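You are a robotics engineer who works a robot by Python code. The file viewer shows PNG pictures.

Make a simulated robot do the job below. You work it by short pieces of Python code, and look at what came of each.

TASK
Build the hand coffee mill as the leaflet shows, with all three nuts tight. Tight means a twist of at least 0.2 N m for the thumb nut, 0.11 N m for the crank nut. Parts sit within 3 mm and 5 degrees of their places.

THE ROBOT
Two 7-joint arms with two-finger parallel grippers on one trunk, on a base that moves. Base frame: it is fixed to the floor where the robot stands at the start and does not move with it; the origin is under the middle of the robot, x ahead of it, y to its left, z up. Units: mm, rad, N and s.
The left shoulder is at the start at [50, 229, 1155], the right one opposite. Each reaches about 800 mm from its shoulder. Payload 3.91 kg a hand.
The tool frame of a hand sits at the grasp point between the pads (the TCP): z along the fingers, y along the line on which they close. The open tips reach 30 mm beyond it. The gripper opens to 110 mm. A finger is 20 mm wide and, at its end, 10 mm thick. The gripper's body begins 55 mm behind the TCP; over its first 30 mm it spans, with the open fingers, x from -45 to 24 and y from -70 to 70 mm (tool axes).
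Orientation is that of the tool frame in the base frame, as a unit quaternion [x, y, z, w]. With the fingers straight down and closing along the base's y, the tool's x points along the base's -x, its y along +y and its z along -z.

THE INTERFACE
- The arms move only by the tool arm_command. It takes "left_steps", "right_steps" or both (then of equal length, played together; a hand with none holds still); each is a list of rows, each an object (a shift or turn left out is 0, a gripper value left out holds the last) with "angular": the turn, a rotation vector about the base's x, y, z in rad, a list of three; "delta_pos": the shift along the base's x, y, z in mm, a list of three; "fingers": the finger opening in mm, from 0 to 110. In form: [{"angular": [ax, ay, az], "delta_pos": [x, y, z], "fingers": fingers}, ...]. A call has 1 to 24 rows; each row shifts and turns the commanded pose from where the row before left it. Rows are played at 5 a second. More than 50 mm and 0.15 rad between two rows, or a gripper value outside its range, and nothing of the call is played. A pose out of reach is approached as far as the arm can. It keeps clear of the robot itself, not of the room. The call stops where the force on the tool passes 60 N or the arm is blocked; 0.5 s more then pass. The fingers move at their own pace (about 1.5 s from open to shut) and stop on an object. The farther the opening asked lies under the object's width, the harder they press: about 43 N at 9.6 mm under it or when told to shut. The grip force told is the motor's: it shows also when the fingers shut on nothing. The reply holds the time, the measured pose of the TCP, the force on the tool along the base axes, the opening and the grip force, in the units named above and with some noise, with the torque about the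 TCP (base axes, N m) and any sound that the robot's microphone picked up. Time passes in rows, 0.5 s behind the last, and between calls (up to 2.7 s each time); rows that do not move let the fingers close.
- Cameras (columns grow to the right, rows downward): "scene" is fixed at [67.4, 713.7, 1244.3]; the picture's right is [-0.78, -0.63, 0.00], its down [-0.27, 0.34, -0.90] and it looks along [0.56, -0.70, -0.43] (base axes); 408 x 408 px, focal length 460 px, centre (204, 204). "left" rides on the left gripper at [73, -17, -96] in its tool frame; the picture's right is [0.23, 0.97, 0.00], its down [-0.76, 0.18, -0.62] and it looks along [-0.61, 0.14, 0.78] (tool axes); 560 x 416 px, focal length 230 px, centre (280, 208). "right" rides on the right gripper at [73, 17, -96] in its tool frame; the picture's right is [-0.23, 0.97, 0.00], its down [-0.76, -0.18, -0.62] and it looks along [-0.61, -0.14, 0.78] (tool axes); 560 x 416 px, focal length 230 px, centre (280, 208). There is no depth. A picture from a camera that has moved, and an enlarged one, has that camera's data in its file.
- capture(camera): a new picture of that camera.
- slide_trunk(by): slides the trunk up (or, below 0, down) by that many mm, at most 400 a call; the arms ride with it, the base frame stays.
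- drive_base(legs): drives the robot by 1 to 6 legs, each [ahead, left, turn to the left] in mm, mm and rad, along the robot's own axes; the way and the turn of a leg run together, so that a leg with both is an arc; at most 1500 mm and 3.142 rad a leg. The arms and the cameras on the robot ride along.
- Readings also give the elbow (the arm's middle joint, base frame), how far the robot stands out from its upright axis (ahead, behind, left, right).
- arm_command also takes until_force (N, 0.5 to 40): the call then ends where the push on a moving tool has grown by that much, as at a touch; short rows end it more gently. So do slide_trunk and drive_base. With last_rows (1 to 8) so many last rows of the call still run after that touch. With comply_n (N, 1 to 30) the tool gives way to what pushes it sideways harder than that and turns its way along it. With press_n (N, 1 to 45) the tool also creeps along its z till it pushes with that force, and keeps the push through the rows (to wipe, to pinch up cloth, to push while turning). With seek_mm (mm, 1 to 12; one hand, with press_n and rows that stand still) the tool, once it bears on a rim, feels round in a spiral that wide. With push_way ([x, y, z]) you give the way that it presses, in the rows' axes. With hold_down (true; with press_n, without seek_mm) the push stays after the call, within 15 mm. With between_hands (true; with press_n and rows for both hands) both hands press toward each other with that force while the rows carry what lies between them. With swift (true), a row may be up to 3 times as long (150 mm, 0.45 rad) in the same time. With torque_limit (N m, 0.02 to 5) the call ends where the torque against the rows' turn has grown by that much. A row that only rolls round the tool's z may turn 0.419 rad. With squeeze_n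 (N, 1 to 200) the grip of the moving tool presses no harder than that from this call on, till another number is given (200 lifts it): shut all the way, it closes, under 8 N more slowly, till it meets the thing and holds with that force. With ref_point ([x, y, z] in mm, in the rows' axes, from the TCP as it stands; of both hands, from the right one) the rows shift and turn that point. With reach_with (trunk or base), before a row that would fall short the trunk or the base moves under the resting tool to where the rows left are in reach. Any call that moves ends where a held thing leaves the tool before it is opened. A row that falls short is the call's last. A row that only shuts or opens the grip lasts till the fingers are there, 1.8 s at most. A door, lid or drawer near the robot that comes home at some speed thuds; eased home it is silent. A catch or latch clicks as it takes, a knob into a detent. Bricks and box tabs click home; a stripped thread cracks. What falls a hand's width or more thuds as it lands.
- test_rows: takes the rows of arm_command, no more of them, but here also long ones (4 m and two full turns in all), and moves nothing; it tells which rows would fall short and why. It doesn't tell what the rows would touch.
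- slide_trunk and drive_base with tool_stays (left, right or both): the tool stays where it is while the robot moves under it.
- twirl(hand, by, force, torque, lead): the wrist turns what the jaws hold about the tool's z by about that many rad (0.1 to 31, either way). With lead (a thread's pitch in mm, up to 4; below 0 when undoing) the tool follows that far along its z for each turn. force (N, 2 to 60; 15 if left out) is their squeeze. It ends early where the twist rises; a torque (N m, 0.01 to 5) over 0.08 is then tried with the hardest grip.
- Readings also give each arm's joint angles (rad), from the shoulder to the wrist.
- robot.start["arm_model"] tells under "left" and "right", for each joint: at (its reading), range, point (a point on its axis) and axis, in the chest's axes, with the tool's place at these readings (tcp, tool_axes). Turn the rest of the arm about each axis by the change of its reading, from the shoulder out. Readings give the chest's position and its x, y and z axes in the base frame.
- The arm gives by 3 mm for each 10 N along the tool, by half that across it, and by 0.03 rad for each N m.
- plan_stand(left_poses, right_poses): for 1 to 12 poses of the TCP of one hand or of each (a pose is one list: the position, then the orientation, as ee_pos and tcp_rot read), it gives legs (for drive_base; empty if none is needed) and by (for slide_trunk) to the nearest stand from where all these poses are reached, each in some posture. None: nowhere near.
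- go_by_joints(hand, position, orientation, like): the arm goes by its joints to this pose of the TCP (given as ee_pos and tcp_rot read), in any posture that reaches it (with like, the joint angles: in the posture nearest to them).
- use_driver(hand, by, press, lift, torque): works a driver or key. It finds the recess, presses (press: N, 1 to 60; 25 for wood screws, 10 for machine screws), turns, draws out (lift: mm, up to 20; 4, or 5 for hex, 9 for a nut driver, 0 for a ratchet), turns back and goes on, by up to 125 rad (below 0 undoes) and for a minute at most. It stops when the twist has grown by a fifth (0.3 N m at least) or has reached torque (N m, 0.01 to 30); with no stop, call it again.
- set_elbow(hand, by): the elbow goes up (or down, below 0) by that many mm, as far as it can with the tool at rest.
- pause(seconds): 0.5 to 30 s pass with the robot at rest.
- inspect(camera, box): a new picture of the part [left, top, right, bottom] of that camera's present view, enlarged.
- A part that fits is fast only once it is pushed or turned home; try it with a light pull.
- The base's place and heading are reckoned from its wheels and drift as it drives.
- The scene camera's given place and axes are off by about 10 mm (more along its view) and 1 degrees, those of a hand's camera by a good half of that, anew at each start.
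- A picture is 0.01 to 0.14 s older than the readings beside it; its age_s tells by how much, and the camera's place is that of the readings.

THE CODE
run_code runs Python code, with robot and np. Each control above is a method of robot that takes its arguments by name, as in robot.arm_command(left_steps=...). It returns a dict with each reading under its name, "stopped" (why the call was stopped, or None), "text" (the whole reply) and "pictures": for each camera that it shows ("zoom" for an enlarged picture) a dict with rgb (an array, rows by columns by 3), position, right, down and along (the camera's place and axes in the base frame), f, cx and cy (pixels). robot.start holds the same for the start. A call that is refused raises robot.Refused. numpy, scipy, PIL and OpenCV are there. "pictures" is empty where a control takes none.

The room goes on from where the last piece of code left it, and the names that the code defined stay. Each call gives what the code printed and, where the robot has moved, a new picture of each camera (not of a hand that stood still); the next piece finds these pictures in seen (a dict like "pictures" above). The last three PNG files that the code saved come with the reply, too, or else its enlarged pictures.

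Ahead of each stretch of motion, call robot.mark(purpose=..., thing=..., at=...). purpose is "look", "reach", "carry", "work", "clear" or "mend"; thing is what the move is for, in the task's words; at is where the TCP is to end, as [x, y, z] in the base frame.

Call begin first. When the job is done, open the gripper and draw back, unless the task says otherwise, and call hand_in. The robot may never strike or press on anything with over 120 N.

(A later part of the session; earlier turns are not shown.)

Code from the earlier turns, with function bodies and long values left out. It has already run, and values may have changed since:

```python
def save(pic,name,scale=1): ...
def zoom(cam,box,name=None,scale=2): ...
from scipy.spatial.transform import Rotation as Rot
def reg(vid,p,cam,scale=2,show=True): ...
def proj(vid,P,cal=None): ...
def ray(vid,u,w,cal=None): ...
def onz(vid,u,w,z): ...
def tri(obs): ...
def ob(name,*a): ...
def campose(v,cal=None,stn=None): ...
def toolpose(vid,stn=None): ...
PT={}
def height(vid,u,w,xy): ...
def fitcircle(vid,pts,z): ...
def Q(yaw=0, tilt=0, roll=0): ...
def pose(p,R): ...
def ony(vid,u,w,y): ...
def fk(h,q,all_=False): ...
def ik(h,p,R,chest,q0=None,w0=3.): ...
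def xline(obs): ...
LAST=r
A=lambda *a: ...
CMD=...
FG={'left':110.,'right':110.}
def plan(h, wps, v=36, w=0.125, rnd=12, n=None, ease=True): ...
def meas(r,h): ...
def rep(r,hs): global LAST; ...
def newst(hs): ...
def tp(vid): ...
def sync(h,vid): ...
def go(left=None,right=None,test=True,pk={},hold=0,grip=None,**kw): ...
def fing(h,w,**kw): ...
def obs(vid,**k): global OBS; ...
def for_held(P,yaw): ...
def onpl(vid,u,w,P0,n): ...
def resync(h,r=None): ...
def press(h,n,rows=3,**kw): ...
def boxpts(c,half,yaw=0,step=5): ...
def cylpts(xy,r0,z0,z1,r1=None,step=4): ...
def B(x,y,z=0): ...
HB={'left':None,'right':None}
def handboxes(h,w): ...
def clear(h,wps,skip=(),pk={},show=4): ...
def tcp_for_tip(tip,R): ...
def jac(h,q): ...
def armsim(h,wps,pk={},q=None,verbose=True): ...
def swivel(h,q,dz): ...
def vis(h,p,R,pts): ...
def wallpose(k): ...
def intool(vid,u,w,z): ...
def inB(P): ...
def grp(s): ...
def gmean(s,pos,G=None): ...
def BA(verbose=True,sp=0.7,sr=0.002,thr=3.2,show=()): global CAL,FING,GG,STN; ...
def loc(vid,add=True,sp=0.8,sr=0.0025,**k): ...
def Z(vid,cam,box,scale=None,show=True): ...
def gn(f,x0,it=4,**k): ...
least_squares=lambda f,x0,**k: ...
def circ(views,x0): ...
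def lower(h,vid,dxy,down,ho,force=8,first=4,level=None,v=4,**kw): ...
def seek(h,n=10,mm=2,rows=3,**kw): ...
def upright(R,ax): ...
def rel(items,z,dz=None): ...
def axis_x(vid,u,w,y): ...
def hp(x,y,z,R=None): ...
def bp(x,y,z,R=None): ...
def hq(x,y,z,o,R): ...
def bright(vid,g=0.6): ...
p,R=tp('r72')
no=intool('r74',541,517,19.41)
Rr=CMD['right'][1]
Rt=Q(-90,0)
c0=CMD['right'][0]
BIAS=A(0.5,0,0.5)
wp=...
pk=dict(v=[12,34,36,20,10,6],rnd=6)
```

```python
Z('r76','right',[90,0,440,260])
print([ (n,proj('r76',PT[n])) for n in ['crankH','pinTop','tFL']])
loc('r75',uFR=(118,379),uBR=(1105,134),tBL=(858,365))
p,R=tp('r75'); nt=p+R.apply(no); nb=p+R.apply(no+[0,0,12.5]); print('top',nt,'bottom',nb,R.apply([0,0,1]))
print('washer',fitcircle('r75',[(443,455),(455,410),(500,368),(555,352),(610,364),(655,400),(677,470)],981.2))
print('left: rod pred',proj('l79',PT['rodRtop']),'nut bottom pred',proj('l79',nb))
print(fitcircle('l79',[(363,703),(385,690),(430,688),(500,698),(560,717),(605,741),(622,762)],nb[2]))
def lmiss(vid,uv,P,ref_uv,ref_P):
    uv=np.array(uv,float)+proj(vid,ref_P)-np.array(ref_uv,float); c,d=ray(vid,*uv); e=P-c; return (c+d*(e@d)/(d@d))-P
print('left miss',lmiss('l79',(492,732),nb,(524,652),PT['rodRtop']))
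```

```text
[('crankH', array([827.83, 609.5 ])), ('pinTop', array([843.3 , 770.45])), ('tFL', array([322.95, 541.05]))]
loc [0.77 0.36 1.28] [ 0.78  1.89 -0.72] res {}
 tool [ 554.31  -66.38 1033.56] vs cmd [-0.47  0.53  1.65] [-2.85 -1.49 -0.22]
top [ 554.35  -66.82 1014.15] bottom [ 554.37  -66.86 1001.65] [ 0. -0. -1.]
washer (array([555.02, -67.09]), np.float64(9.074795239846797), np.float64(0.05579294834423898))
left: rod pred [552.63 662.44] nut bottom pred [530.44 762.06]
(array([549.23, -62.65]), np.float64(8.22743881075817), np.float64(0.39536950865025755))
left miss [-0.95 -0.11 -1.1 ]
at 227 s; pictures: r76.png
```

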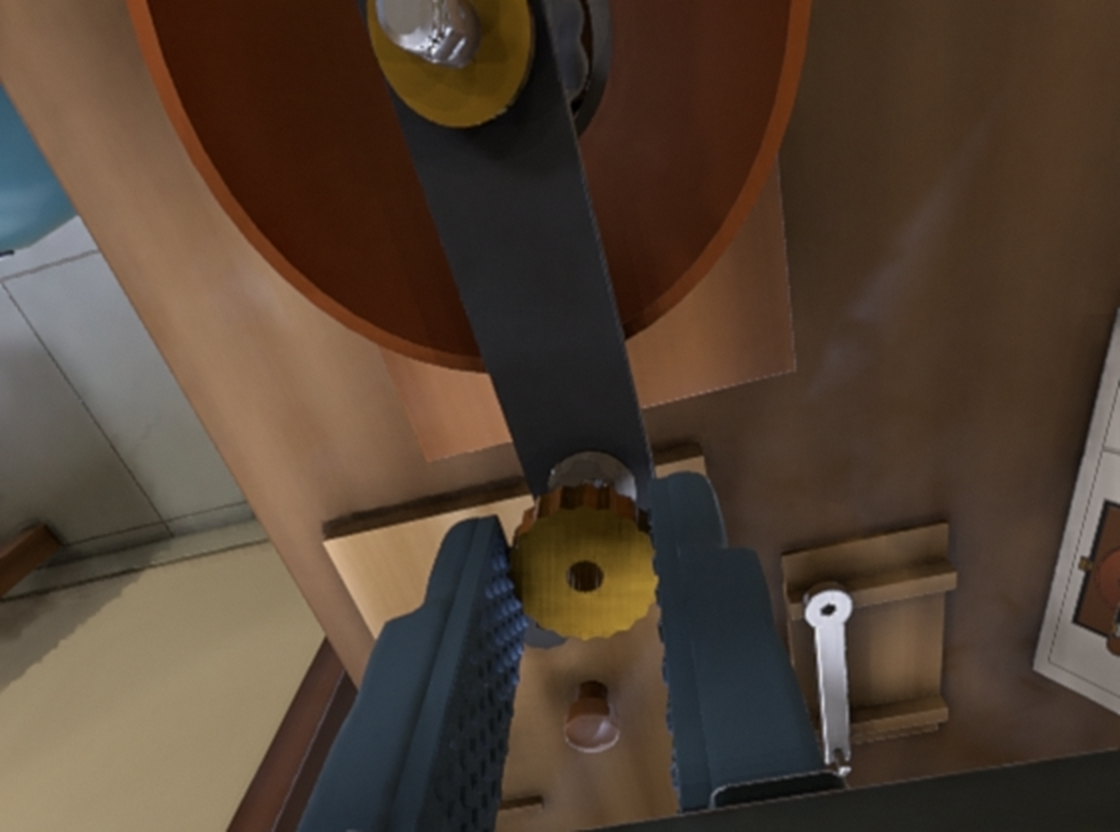

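```python
sync('right','r75'); c,R_=CMD['right']; z0=LAST['right_ee_pos'][2]
Rt=Q(-90,0); d=R_.apply(no+[0,0,12.5])-Rt.apply(no+[0,0,12.5]); d[2]=0
r=go(right=[(c+d+[0.45,0.5,-3],Rt),(c+d+[0.45,0.5,-11],None)],pk=dict(v=[1.6,1.6],rnd=0),until_force=4)
print('sank',z0-r['right_ee_pos'][2])
if r['stopped']: resync('right')
Z('r77','right',[210,100,340,197]); Z('l80','left',[178,195,222,228])
```

```text
sync [-0.47  0.53  1.65] [-2.85 -1.49 -0.22]
right p [ 554.4  -65.7 1021.6] dp [-0.4   0.27 -0.96] dR [-5.66 -2.83 -0.  ] F [-2.5, -0.3, 1.3] M [-0.04, 0.07, -0.07] w 25.6 g 28.7 
   q [ 1.84  1.07 -1.7   2.05 -1.41  1.61 -0.59] el [369.1, -300.6, 1195.8]
t 228.7 stopped None chest [159.0, 188.8, 1155.4] ["right joints allow a turn about the tool's z of: [3.665, -2.269]"]
sank 9.399999999999977
at 229 s; pictures: scene, right, r77.png, l80.png
```

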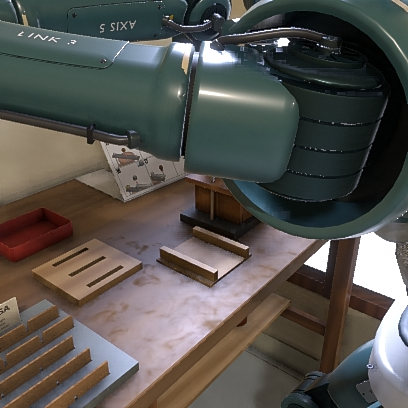

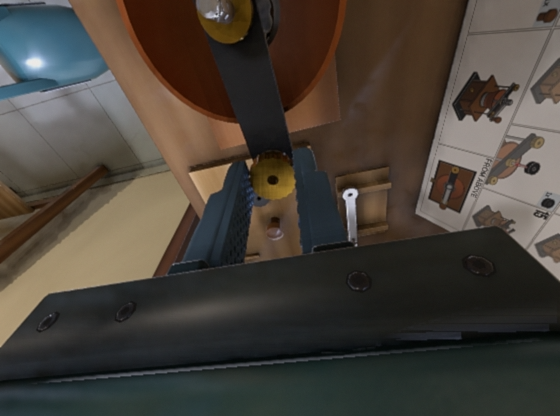

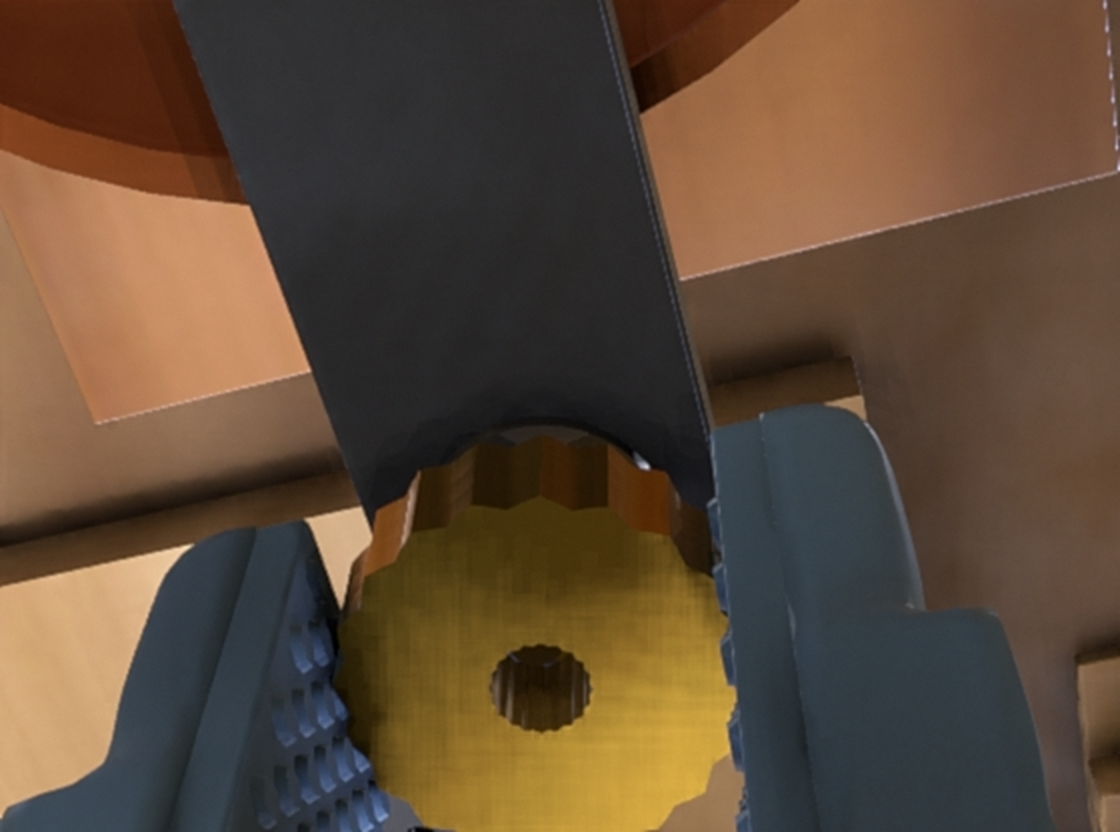

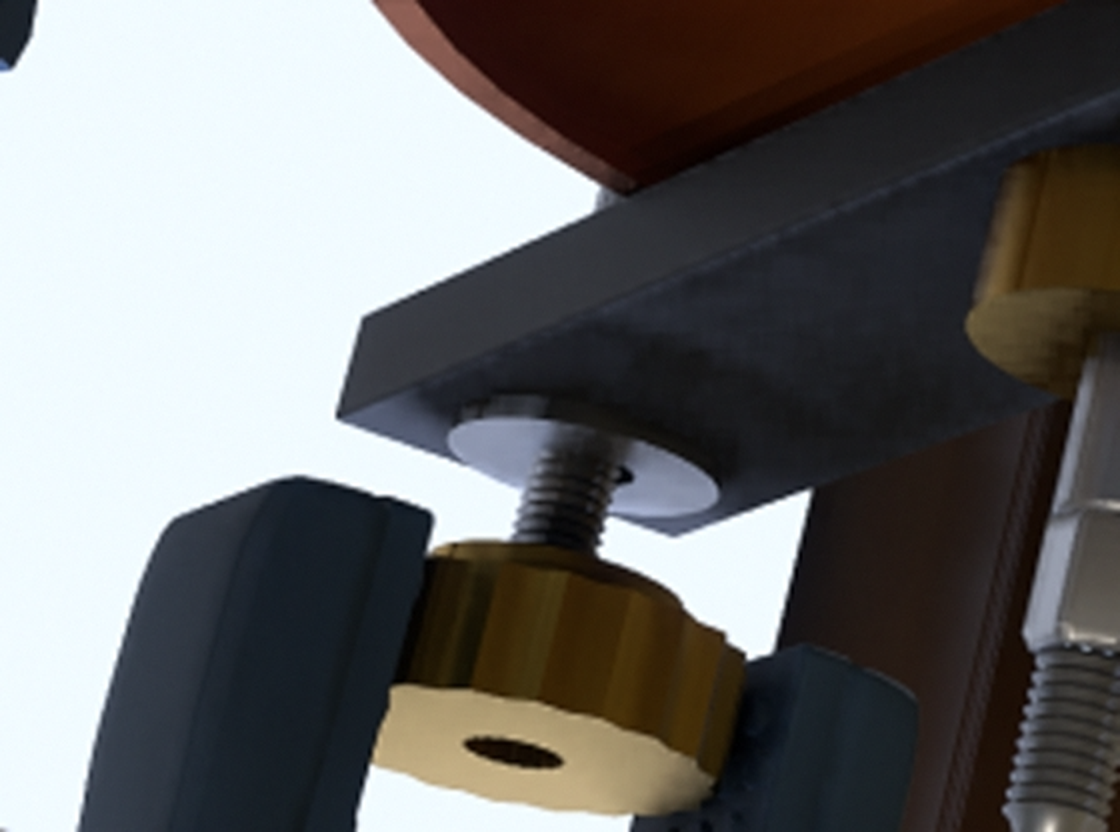

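```python
c,R_=CMD['right']; z0=LAST['right_ee_pos'][2]
r=go(right=[(c+[-0.5,0,-1],None),(c+[-0.5,0,-7],None)],pk=dict(v=[0.8,1.4],rnd=0),until_force=4,hold=2)
print('sank',z0-r['right_ee_pos'][2])
if r['stopped']: resync('right')
Z('r78','right',[210,100,340,197]); Z('l81','left',[178,195,222,228])
```

```text
right p [ 553.9  -66.7 1016.3] dp [-0.4  -0.73  0.74] dR [-5.66 -2.83 -0.  ] F [-3.1, -1.3, 1.5] M [-0.01, 0.07, -0.02] w 25.6 g 28.6 
   q [ 1.83  1.07 -1.7   2.06 -1.42  1.6  -0.59] el [367.5, -301.0, 1193.3]
t 230.6 stopped stopped in row 7 (right hand): the force on the tool changed by as much as was asked; the commanded pose now lies on the row's line, as far along as the tool got chest [159.1, 188.7, 1155.4] ["right joints allow a turn about the tool's z of: [3.665, -2.269]", "stopped in row 7 (right hand): the force on the tool changed by as much as was asked; the commanded pose now lies on the row's line, as far along as the tool got"]
sank 5.300000000000068
at 231 s; pictures: scene, right, r78.png, l81.png
```

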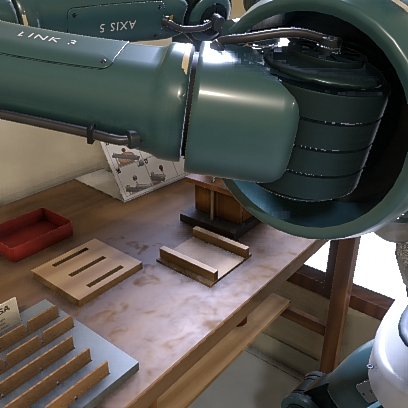

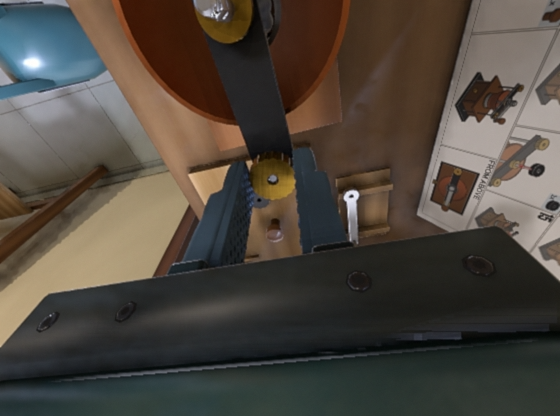

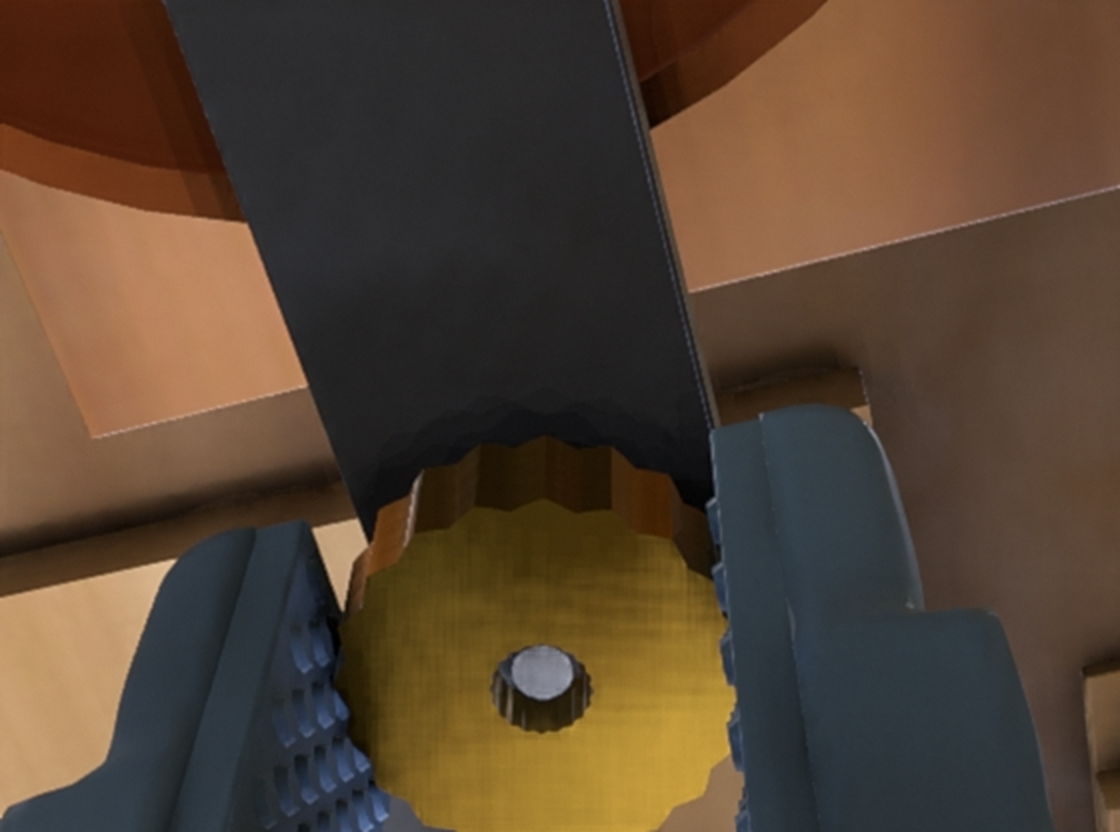

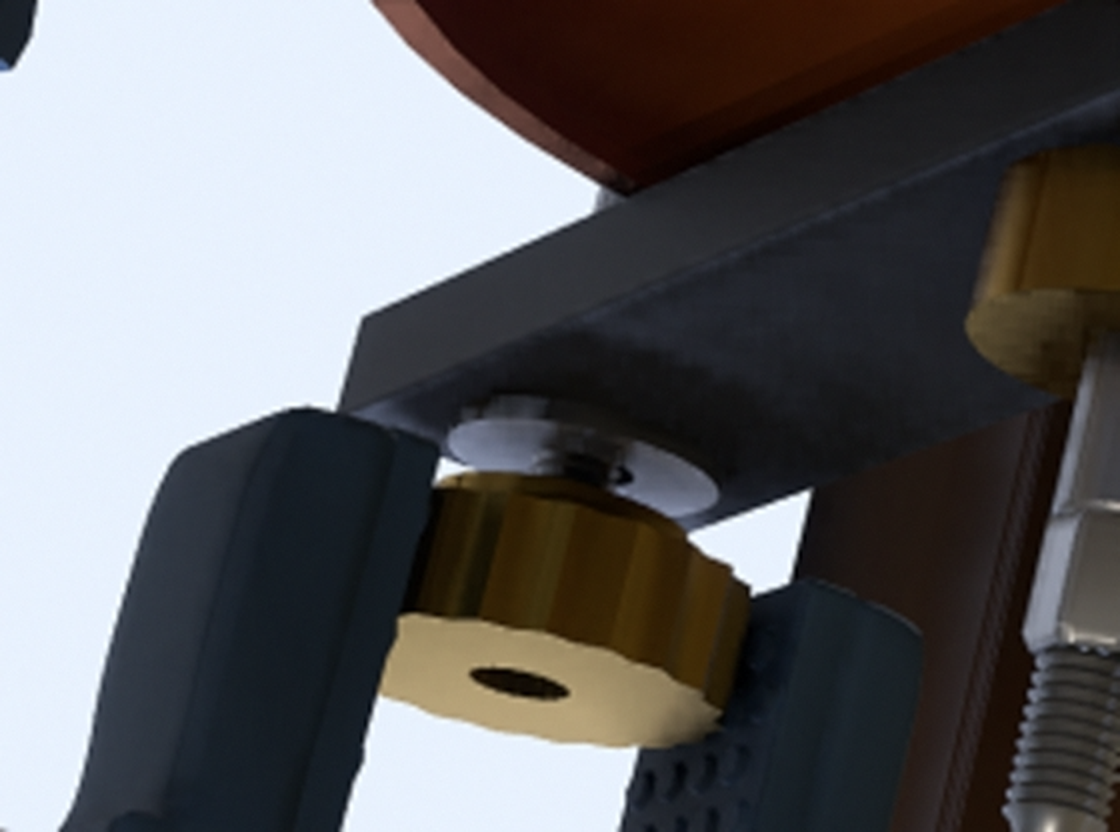

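```python
def nutz(vid,uv,ref_uv,ref_P,xy):
    uv=np.array(uv,float)+proj(vid,ref_P)-np.array(ref_uv,float); c,d=ray(vid,*uv); t=(np.array(xy)-c[:2])@d[:2]/(d[:2]@d[:2]); return c+d*t
# bridge corner as fixed reference in these zooms
cr=onz('l79',*(np.array([332,416.])+proj('l79',PT['rodRtop'])-[524,652]),979.6); print(cr)
print('nut top',nutz('l81',(520,682),(337,416),cr,PT['rodRtop'][:2]),'washer top',nutz('l81',(584,468),(337,416),cr,PT['rodRtop'][:2]))
c,R_=CMD['right']
robot.mark(purpose='work',thing='first thumb nut',at=(c-[0,0,4]).tolist())
r=go(right=[(c+[-0.7,-0.25,-0.3],None)],pk=dict(v=1),hold=2)
```

```text
[542.2  -78.89 979.6 ]
nut top [554.25 -67.29 996.72] washer top [554.79 -67.04 981.13]
right p [ 553.8  -66.7 1016.3] dp [0.6  0.25 0.3 ] dR [-4.24 -4.24 -0.  ] F [1.5, -2.2, 0.3] M [-0.06, 0.11, 0.04] w 25.6 g 28.4 
   q [ 1.83  1.08 -1.7   2.06 -1.42  1.6  -0.59] el [367.5, -301.0, 1193.3]
t 231.6 stopped None chest [159.5, 188.6, 1155.3] ["right joints allow a turn about the tool's z of: [3.491, -2.269]"]
at 232 s; pictures: scene
```

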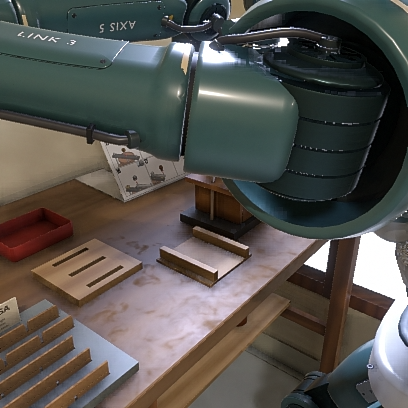

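```python
def tw(h,by,**kw):
    r=robot.twirl(hand=h,by=by,**kw); newst([h]); rep(r,[h]); p,R=meas(r,h); CMD[h]=[p,R]; FG[h]=r[h+'_grip_width']; print('yaw',(R*Q(0,0).inv()).as_rotvec()*180/np.pi); return r
r=tw('right',12.6,force=15,lead=1.0)
Z('r79','right',[210,100,340,197]); Z('l82','left',[178,195,222,228]); Z('l83','left',[180,165,280,239])
```

```text
right p [ 554.3  -67.  1015.6] dp [ 1.1  -0.05 -0.4 ] dR [  4.24   7.07 -39.6 ] F [0.8, 0.1, -0.8] M [-0.05, 0.0, -0.03] w 41.1 g 0.0 
   q [ 1.28  1.03 -1.05  2.05 -1.57  1.88 -0.55] el [381.6, -294.1, 1113.5]
t 279.3 stopped None chest [159.3, 188.9, 1155.4] ['fingers rolled: 12.601', 'strokes: 6']
yaw [ -0.13   0.51 -92.27]
at 279 s; pictures: scene, right, r79.png, l82.png, l83.png
```

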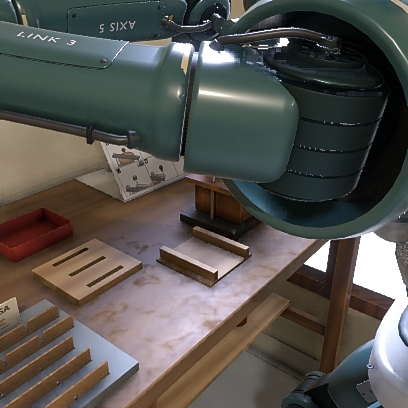

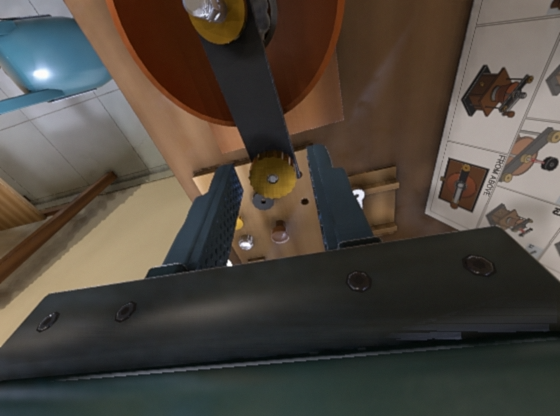

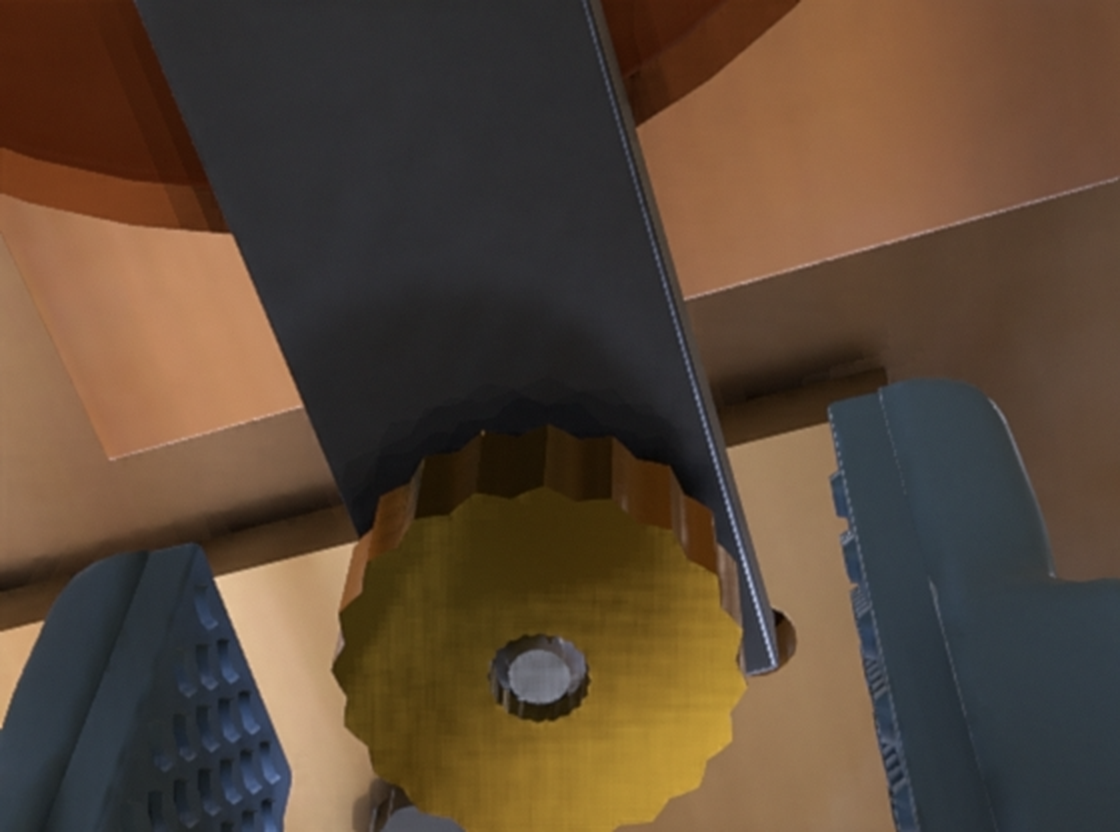

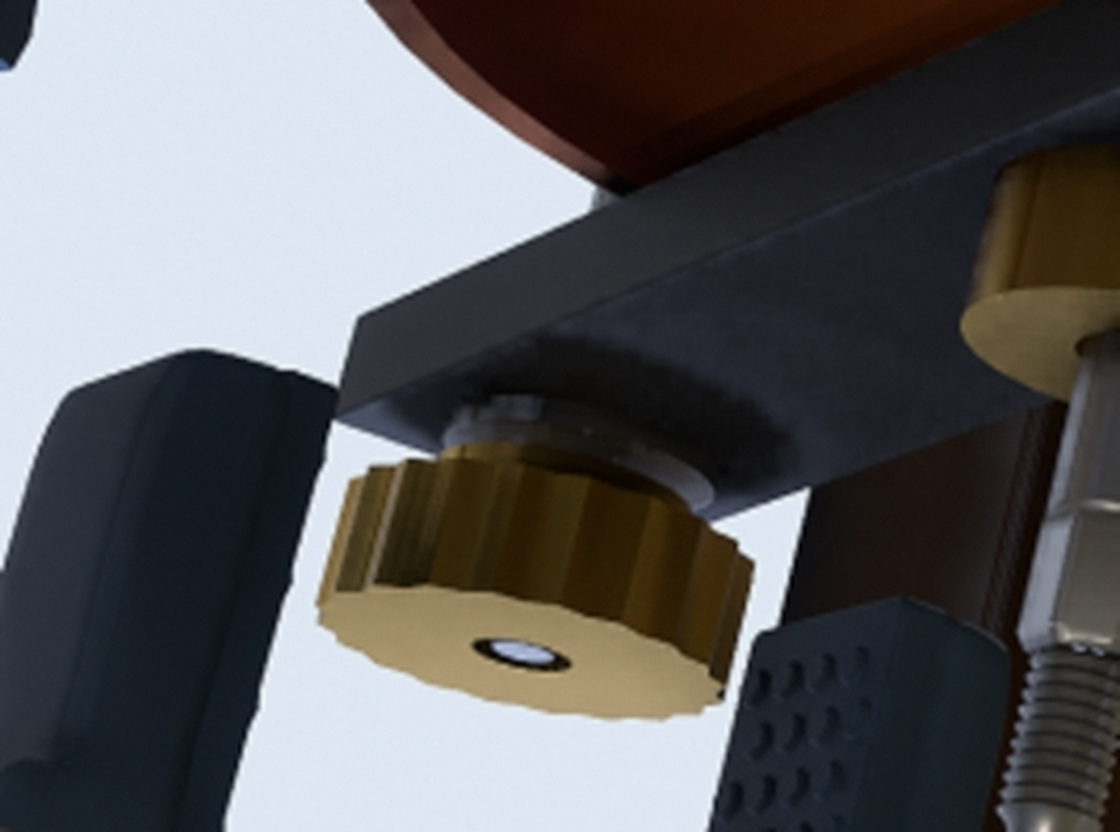

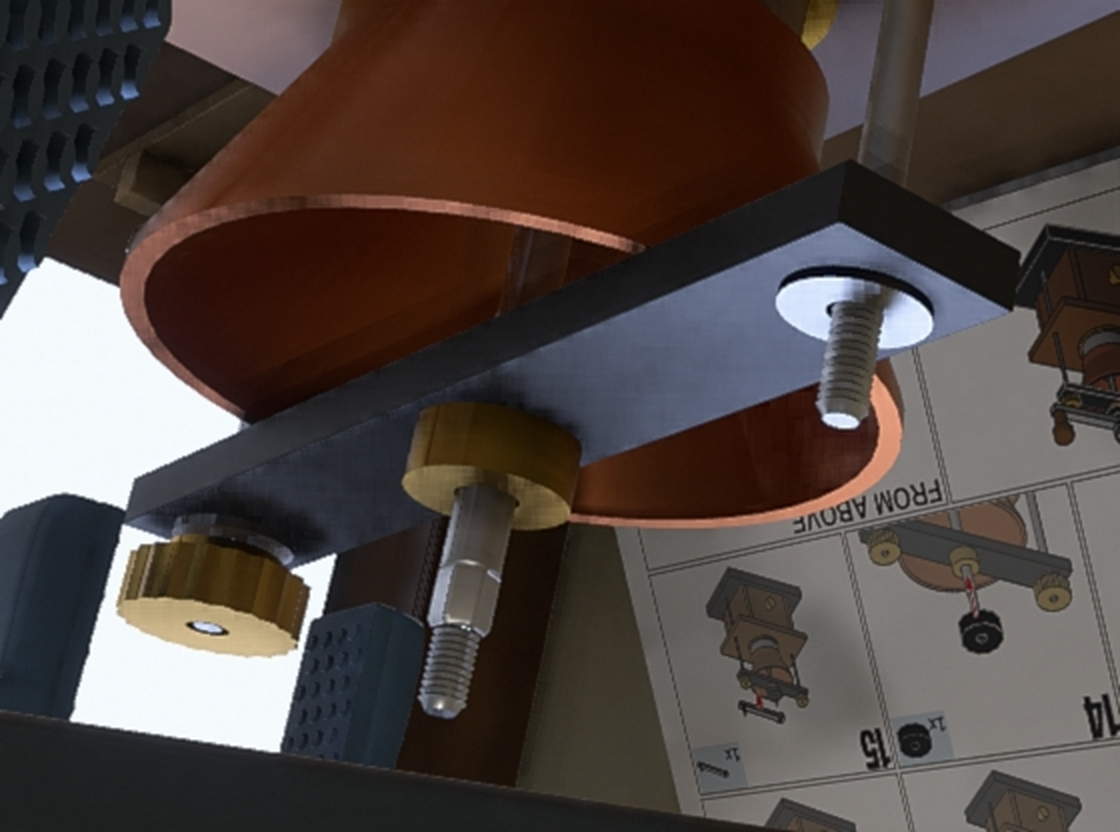

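```python
print('nut top',nutz('l82',(522,654),(334,416),cr,PT['rodRtop'][:2]))
r=tw('right',8.3,force=15,lead=1.0)
Z('l84','left',[178,195,222,228]); Z('l85','left',[180,165,280,239])
```

```text
nut top [554.15 -67.33 994.74]
right p [ 554.1  -67.6 1014.2] dp [-0.2 -0.6 -1.4] dR [   -9.57    13.51 -2023.98] F [0.2, 0.3, 0.3] M [0.02, -0.01, -0.02] w 41.2 g 0.1 
   q [ 1.17  0.99 -0.92  2.05 -1.61  1.94  1.48] el [383.7, -291.5, 1095.4]
t 308.3 stopped None chest [159.3, 188.9, 1155.4] ['fingers rolled: 8.308', 'strokes: 4']
yaw [  0.63  -0.63 151.76]
at 308 s; pictures: scene, right, l84.png, l85.png
```

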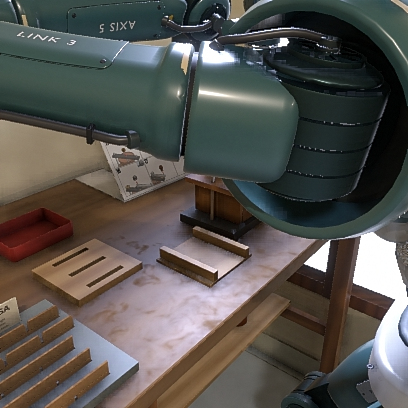

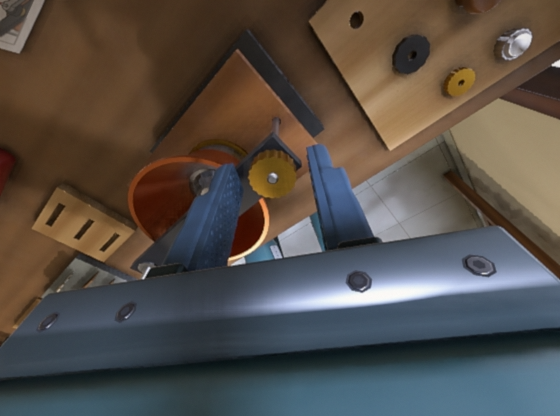

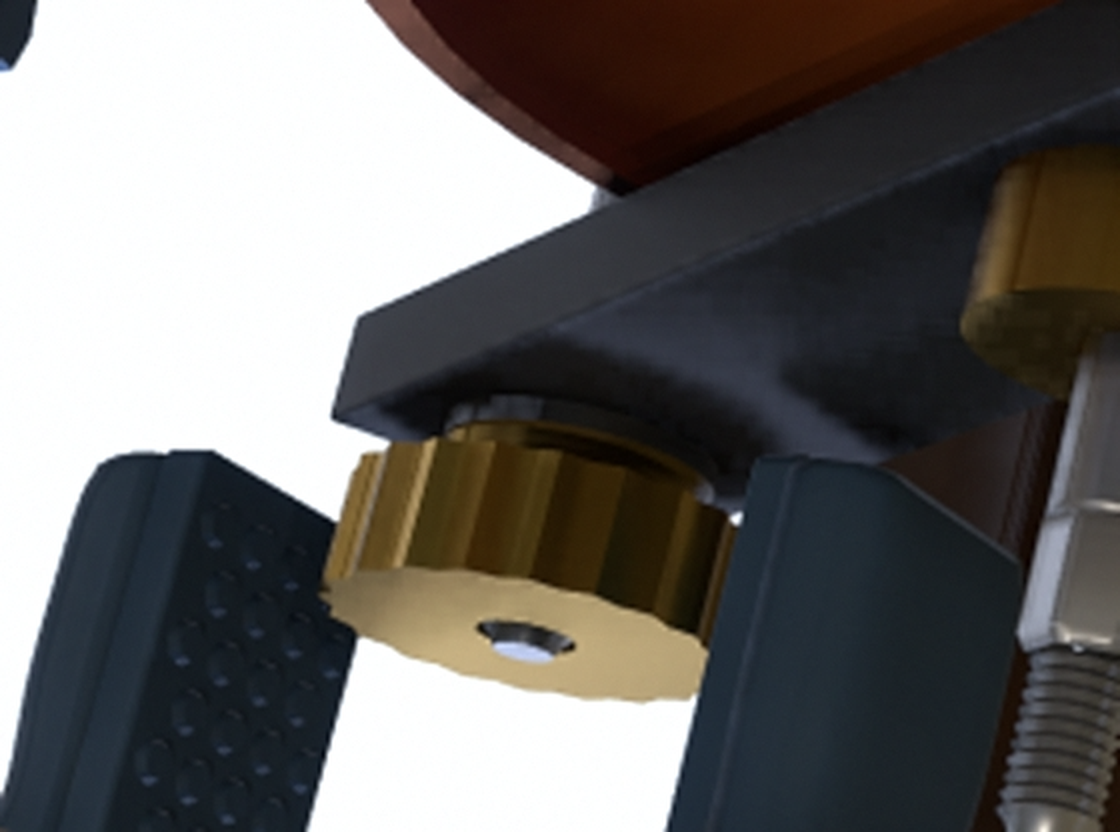

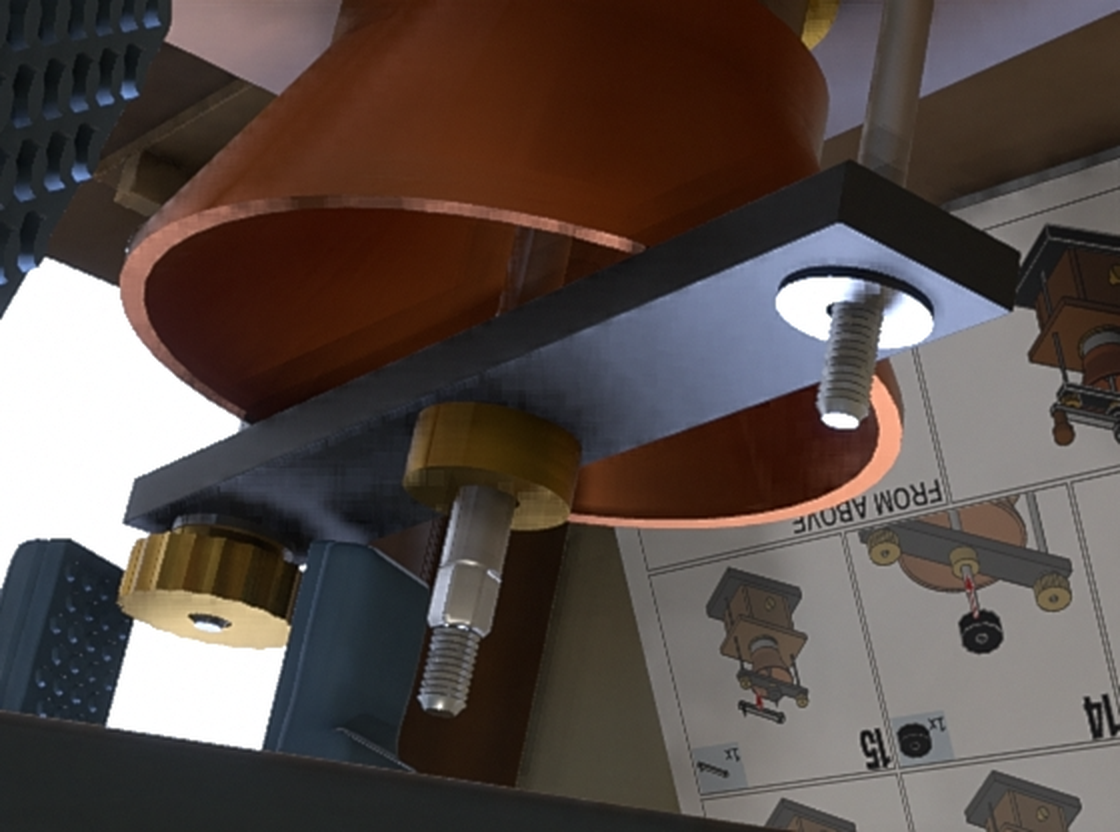

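```python
print('nut top',nutz('l84',(525,636),(333,415),cr,PT['rodRtop'][:2]))
def roll(h,ang,step=0.3,fingers=None,ease=True,hold=0,**kw):
    # ang about base z (negative = clockwise from above = tightening)
    n=int(np.ceil(abs(ang)/step))+(1 if ease else 0)
    w=np.ones(n)
    if ease and n>2: w[0]=w[-1]=0.5
    w=w/w.sum()*ang
    rows=[{'angular':[0,0,float(a)]} for a in w]
    if fingers is not None:
        for i,f in enumerate(np.linspace(FG[h],fingers,n+1)[1:]): rows[i]['fingers']=float(f)
    rows+=[{'delta_pos':[0,0,0]}]*hold
    r=robot.arm_command(**{h+'_steps':rows},**kw); newst([h])
    if fingers is not None: FG[h]=fingers
    CMD[h]=[CMD[h][0],Rot.from_euler('z',ang)*CMD[h][1]]; rep(r,[h])
    p,R=meas(r,h)
    if r['stopped']: CMD[h]=[CMD[h][0],R]
    print('yaw',yawof(R)); return r
def yawof(R):
    x=-R.apply([1,0,0]); return np.degrees(np.arctan2(x[1],x[0]))
try:
    roll('right',np.radians(140),0.32,fingers=36)
except robot.Refused as e:
    print('refused',e); roll('right',np.radians(140),0.145,fingers=36)
Z('r80','right',[210,120,340,217]); Z('l86','left',[178,195,222,228],show=False)
```

```text
nut top [554.13 -67.34 993.53]
right p [ 552.   -67.8 1013.5] dp [-2.1 -0.2 -0.7] dR [-0.53 -8.36  0.07] F [-0.8, -0.3, -0.2] M [-0.05, 0.0, 0.01] w 36.9 g 0.1 
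   q [ 1.31  1.03 -1.1   2.06 -1.58  1.85 -0.96] el [377.3, -298.7, 1117.9]
t 310.6 stopped None chest [159.9, 190.4, 1157.8] ["right joints allow a turn about the tool's z of: [3.84, -1.92]"]
yaw -68.23879753418157
at 311 s; pictures: scene, right, r80.png
```

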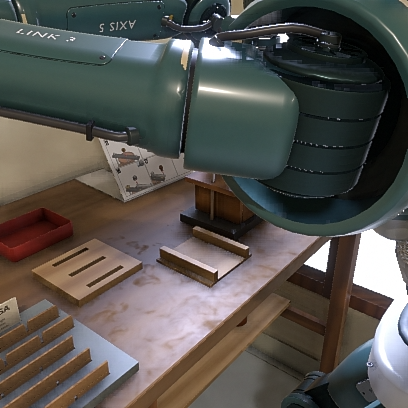

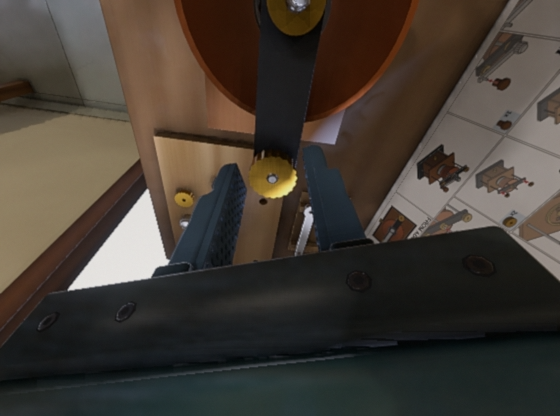

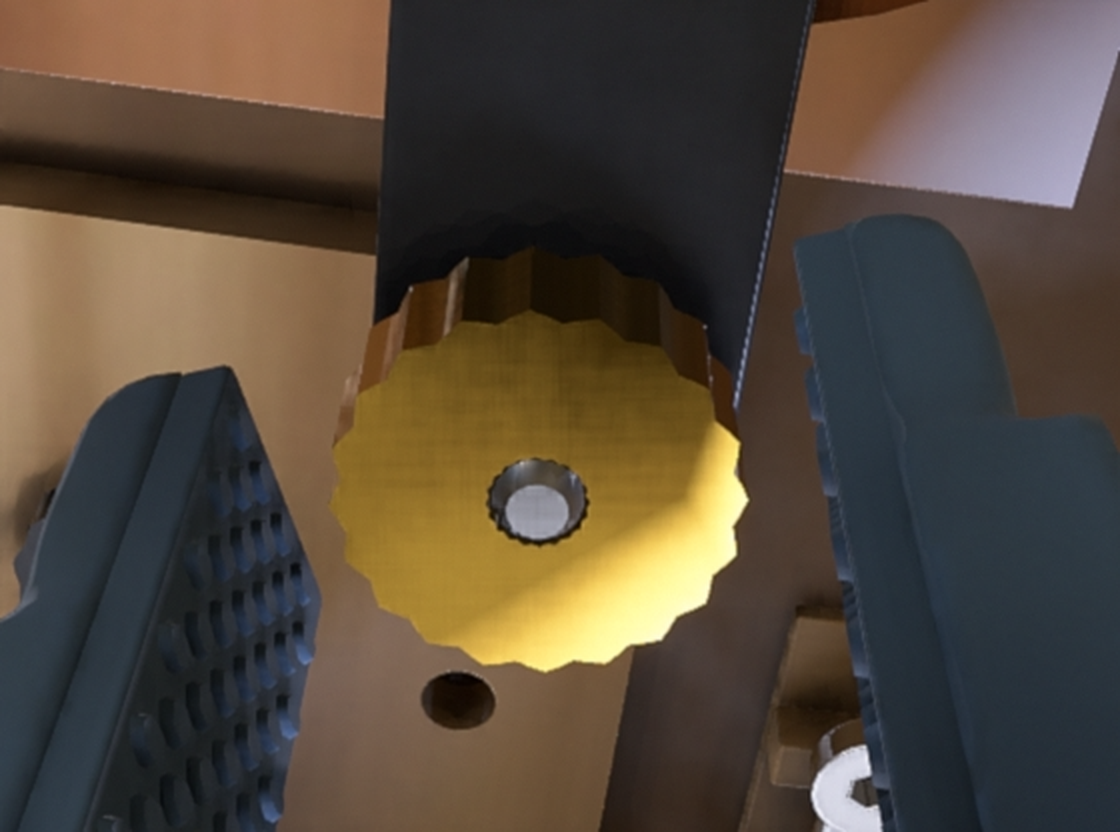

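```python
print(intool('r80',538,501,20.5))
fing('right',12,squeeze_n=35)
r=roll('right',-1.3,0.06,ease=False,hold=2,torque_limit=0.28)
Z('l87','left',[180,165,280,239])
```

```text
[ 0.18 -0.06 20.5 ]
right p [ 552.1  -67.8 1013.4] dp [-2.  -0.2 -0.8] dR [-0.53 -8.35  1.72] F [0.1, 0.2, 0.8] M [-0.02, 0.03, 0.02] w 25.3 g 33.9 
   q [ 1.31  1.03 -1.1   2.06 -1.58  1.85 -0.96] el [377.3, -298.7, 1117.9]
t 311.5 stopped None chest [159.9, 190.4, 1157.8] ["right joints allow a turn about the tool's z of: [3.84, -1.92]"]
right p [ 551.8  -67.8 1013.2] dp [-2.3 -0.2 -1. ] dR [-3.18 -4.3   3.05] F [0.4, -0.1, 0.5] M [-0.01, 0.02, 0.03] w 25.3 g 33.3 
   q [ 1.34  1.04 -1.13  2.05 -1.55  1.85  0.34] el [377.6, -295.9, 1120.7]
t 316.4 stopped None chest [159.4, 190.5, 1153.4] ["right joints allow a turn about the tool's z of: [2.618, -3.316]"]
yaw -142.5501051380234
at 316 s; pictures: scene, right, l87.png
```

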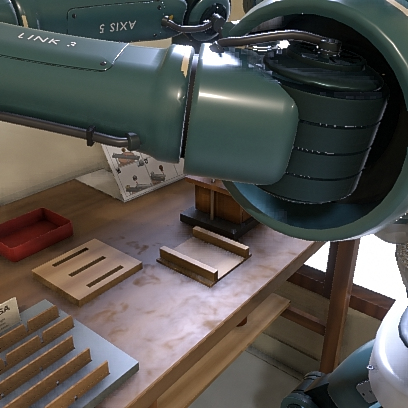

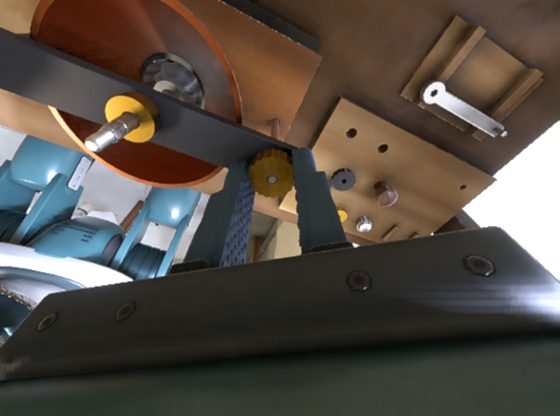

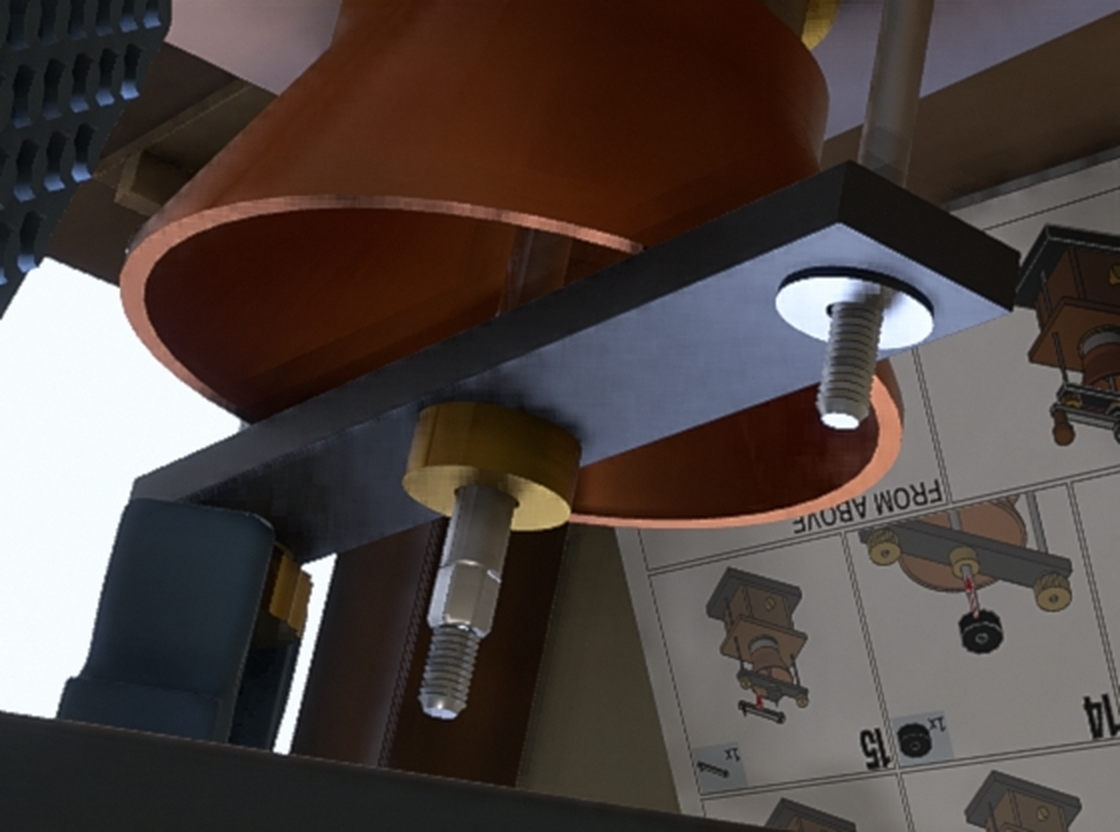

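```python
r=roll('right',-1.3,0.06,ease=False,hold=2,torque_limit=0.28)
Z('l88','left',[178,195,222,228]); Z('l89','left',[180,165,280,239])
```

```text
right p [ 551.9  -67.7 1013. ] dp [-2.2 -0.1 -1.2] dR [-0.34  7.15 -2.28] F [-0.9, 0.9, -2.5] M [0.01, -0.07, -0.01] w 25.2 g 32.9 
   q [ 1.34  1.04 -1.13  2.05 -1.55  1.83  1.64] el [376.5, -295.9, 1127.0]
t 321.9 stopped None chest [159.6, 191.1, 1155.6] ["right joints allow a turn about the tool's z of: [1.222, -4.538]"]
yaw 142.65935668575068
at 322 s; pictures: scene, right, l88.png, l89.png
```

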